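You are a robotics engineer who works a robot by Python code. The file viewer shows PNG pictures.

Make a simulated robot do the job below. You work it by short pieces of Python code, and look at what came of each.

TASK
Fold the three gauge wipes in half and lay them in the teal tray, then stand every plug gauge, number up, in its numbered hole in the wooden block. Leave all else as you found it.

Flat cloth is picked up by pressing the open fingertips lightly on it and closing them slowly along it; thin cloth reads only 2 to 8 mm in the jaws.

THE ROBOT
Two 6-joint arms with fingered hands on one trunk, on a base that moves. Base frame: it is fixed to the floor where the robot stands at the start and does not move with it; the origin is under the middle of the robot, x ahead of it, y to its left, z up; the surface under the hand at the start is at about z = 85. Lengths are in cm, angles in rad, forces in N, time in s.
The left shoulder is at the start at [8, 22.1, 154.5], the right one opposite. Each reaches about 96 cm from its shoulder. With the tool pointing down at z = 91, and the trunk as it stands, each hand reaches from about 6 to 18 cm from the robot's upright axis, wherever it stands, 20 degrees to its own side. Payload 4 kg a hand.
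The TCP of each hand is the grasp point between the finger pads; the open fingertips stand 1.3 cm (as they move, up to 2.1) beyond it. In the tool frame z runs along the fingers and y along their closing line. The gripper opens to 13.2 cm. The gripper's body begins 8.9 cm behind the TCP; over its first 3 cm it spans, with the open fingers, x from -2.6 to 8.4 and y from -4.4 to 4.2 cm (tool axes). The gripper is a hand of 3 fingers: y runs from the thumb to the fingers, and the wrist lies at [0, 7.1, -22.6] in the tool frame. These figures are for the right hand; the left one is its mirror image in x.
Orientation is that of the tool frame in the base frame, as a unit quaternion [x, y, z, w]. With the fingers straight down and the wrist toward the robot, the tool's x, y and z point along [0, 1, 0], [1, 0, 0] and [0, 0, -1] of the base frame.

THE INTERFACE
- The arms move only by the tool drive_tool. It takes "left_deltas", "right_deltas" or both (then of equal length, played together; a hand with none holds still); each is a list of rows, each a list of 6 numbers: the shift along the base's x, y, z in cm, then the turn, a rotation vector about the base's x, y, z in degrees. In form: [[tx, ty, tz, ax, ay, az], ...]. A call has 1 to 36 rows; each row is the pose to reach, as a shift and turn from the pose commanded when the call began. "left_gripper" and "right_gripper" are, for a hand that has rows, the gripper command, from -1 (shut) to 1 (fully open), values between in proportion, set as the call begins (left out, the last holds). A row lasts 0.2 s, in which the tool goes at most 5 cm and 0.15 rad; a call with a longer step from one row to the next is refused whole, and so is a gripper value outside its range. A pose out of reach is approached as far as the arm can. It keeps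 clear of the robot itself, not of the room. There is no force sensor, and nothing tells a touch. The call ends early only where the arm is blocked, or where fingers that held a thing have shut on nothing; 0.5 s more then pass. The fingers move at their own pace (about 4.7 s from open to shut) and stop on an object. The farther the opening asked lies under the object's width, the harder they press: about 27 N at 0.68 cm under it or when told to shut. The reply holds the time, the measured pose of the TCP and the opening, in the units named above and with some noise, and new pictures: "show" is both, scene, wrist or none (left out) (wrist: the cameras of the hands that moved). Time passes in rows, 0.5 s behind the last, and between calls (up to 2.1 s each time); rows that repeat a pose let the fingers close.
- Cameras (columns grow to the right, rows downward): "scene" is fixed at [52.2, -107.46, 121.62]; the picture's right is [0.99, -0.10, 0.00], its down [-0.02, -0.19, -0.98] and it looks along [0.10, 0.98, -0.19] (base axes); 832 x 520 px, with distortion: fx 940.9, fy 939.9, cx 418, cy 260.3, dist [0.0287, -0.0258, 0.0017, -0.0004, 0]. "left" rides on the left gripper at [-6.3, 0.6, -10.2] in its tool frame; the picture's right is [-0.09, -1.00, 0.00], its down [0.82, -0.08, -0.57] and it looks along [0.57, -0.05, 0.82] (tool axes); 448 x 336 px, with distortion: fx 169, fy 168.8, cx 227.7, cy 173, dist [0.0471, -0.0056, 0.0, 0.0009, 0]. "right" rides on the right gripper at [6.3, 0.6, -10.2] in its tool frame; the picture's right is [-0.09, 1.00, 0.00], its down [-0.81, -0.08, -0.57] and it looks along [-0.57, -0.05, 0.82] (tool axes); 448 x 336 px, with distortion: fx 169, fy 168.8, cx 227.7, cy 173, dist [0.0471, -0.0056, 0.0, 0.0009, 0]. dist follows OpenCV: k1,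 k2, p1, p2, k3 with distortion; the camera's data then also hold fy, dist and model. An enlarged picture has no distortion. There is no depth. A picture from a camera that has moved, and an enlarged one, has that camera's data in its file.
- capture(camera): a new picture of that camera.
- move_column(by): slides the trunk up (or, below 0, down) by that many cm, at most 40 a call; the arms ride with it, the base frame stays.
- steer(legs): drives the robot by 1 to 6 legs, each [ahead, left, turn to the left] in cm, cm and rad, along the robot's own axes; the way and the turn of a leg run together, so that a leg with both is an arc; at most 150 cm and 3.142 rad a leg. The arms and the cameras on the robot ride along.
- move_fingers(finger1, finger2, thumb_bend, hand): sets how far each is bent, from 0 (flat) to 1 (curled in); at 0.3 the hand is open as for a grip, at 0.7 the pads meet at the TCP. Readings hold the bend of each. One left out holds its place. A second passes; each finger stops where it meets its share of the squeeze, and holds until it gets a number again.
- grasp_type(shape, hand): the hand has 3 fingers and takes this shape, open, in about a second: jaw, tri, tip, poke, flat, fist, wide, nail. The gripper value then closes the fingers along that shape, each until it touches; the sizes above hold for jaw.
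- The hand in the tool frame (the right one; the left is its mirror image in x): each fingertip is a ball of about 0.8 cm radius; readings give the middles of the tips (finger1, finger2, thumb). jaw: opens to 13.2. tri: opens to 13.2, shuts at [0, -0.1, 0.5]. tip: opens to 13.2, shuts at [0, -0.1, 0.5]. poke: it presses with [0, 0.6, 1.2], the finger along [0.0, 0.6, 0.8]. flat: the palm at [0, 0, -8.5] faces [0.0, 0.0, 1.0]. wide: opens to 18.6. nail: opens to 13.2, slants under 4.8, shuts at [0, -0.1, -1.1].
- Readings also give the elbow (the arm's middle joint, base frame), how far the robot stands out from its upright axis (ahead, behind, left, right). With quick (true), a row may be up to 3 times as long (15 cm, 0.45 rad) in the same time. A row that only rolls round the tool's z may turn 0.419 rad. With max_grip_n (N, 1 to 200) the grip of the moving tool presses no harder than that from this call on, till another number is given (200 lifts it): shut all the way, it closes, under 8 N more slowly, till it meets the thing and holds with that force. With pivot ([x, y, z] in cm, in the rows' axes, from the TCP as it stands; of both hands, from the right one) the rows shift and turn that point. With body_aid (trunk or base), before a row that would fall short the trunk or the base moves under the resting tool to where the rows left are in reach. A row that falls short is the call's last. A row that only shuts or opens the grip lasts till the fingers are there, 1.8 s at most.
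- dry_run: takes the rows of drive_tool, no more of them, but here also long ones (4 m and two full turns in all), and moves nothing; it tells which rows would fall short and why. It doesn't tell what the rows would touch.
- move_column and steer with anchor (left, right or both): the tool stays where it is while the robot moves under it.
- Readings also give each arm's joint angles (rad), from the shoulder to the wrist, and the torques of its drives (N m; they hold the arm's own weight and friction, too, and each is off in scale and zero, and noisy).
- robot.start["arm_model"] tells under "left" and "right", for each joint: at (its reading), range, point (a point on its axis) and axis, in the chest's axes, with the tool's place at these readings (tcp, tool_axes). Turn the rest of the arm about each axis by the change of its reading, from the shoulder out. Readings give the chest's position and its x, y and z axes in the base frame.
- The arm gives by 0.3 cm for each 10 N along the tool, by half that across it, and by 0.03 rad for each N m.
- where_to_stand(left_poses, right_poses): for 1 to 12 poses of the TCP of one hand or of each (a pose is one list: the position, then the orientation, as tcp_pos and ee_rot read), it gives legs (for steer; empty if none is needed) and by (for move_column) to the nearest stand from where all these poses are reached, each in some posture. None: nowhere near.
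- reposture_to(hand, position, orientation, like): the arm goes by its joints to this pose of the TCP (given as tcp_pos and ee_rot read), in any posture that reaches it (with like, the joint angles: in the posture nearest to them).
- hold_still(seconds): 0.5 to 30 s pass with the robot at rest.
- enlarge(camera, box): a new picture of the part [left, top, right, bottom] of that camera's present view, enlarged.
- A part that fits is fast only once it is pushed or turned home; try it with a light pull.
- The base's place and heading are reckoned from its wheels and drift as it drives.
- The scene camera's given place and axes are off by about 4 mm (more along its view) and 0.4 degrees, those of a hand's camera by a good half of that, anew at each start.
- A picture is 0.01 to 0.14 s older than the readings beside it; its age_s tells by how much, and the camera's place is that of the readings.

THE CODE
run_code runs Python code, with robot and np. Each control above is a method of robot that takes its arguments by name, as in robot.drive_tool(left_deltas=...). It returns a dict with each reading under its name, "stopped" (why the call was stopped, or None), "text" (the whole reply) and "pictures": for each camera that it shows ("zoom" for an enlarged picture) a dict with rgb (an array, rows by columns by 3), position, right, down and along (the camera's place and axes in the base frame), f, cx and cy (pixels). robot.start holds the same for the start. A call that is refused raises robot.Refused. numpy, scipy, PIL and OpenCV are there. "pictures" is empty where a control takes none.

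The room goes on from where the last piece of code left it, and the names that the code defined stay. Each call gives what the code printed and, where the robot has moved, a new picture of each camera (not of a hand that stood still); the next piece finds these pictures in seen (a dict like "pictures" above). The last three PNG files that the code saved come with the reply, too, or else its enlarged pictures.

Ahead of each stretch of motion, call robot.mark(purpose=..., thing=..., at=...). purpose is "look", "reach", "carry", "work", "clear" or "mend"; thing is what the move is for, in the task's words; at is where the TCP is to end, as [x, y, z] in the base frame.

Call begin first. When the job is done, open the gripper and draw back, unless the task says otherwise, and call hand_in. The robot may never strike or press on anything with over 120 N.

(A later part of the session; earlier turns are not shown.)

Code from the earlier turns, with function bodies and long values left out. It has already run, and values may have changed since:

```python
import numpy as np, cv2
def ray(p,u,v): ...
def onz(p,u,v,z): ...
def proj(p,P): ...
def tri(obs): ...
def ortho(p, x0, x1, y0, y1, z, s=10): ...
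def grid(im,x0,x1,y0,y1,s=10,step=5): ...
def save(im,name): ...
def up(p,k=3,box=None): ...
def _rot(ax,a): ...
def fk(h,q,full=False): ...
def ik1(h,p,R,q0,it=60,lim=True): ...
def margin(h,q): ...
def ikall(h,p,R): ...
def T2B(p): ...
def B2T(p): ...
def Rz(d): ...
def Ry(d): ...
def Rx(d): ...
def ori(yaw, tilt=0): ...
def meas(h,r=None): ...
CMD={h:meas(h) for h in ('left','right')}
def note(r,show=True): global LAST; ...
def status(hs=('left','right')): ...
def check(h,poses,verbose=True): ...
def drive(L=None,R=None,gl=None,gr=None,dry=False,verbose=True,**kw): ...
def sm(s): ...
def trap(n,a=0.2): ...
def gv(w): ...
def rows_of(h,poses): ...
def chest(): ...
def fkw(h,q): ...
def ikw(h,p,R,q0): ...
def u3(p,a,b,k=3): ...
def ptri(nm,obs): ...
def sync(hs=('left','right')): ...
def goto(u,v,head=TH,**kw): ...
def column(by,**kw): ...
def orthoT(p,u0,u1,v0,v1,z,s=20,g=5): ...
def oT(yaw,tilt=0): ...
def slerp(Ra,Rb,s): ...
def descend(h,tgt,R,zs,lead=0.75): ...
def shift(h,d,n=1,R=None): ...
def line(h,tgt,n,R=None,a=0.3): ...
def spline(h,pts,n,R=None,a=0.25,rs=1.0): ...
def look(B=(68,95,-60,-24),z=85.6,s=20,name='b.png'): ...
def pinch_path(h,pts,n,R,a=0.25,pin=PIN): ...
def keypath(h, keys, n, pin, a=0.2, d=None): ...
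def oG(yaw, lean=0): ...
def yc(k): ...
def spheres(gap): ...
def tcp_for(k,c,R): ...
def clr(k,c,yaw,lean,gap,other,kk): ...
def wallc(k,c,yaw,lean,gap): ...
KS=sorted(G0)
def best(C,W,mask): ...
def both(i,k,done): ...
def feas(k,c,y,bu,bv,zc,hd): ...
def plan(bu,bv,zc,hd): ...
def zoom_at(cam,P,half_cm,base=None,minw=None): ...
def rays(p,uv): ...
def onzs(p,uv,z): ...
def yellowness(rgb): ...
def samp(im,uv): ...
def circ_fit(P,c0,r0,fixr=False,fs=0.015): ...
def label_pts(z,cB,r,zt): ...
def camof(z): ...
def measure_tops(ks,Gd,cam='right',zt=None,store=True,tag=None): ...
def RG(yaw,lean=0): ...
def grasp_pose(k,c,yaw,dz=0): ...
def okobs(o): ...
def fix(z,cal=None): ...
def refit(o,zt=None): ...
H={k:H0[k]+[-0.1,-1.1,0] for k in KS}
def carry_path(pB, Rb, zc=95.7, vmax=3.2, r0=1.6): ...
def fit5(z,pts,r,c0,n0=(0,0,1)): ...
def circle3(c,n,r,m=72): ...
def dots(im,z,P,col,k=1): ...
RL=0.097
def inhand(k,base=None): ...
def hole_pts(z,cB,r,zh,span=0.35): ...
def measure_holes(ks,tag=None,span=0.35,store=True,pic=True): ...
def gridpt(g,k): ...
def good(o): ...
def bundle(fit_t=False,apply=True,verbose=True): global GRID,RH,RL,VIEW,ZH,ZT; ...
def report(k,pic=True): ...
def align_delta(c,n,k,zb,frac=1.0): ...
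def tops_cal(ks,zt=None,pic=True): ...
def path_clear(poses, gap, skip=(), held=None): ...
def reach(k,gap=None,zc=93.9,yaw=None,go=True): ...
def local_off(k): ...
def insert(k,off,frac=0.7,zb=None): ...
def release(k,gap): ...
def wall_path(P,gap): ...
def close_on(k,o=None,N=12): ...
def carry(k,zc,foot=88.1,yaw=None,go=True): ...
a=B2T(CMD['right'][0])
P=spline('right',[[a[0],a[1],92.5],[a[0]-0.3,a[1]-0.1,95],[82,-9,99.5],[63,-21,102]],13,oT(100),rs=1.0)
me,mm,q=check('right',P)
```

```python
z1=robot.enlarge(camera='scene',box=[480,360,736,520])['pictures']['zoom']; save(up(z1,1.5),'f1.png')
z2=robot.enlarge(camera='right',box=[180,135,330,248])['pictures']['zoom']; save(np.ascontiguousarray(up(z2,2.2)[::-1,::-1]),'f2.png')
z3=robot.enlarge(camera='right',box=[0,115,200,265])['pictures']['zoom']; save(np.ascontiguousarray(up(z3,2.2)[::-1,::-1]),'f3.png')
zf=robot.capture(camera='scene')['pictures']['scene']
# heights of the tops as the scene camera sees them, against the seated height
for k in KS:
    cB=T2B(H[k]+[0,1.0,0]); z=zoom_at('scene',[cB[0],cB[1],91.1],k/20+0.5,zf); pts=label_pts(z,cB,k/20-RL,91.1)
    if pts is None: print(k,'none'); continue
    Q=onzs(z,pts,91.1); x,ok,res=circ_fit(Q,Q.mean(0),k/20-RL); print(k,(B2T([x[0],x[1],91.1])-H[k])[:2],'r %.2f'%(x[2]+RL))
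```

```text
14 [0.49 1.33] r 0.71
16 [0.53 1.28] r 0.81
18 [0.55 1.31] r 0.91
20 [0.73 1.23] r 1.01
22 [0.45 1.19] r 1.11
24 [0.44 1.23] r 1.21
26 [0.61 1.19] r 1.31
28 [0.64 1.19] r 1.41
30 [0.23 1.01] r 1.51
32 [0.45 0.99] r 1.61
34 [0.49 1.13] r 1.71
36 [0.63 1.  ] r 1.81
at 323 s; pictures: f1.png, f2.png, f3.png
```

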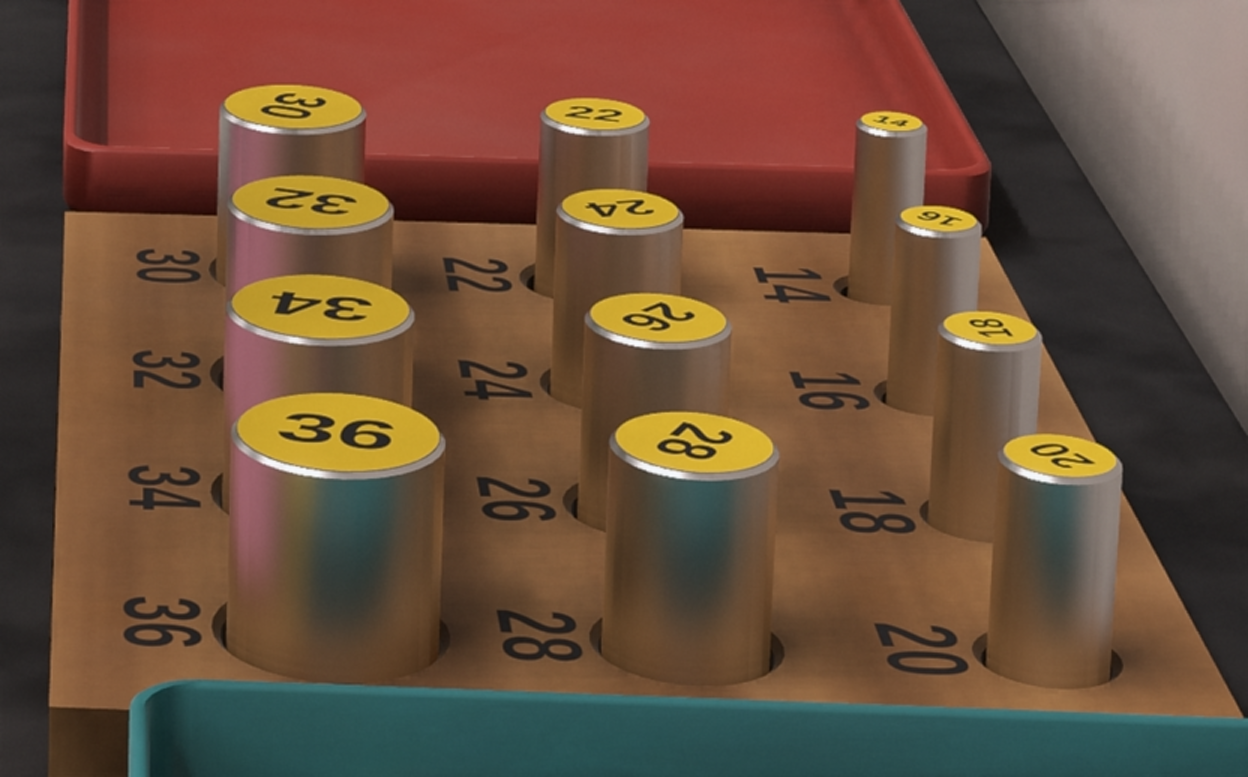

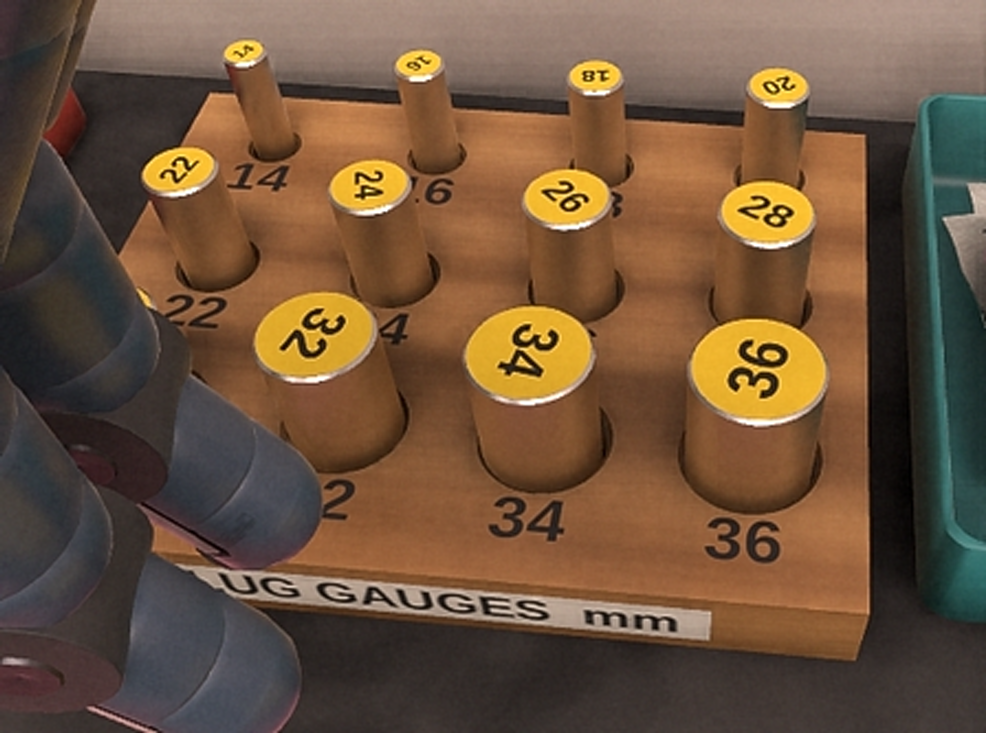

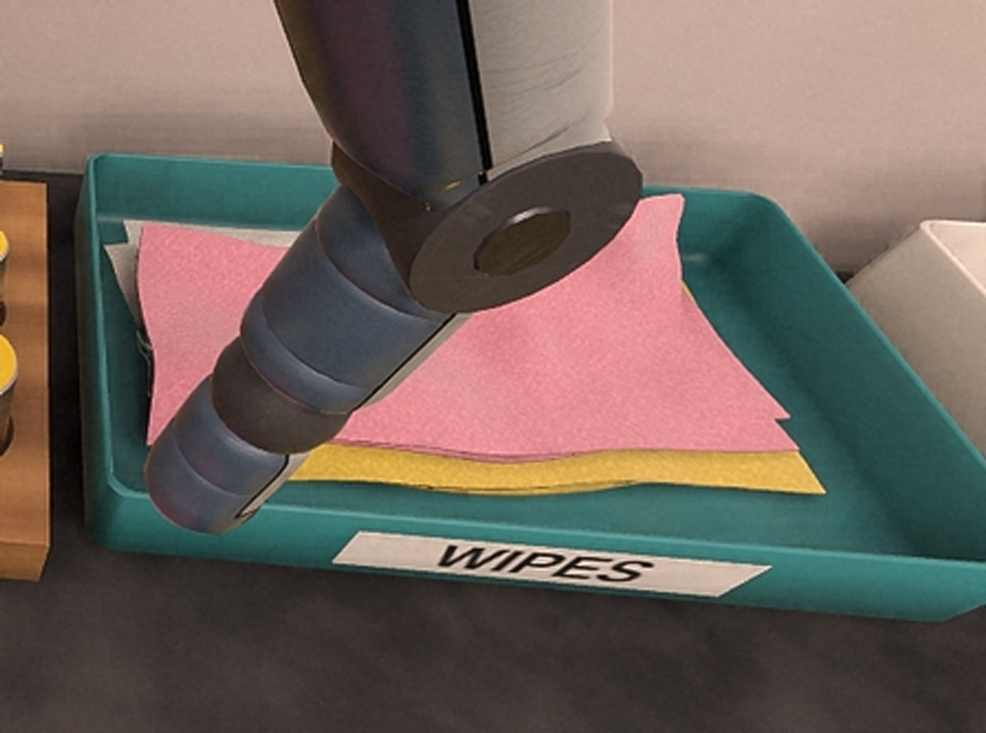

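Request:
hand_in()

```text
Handed in.
```

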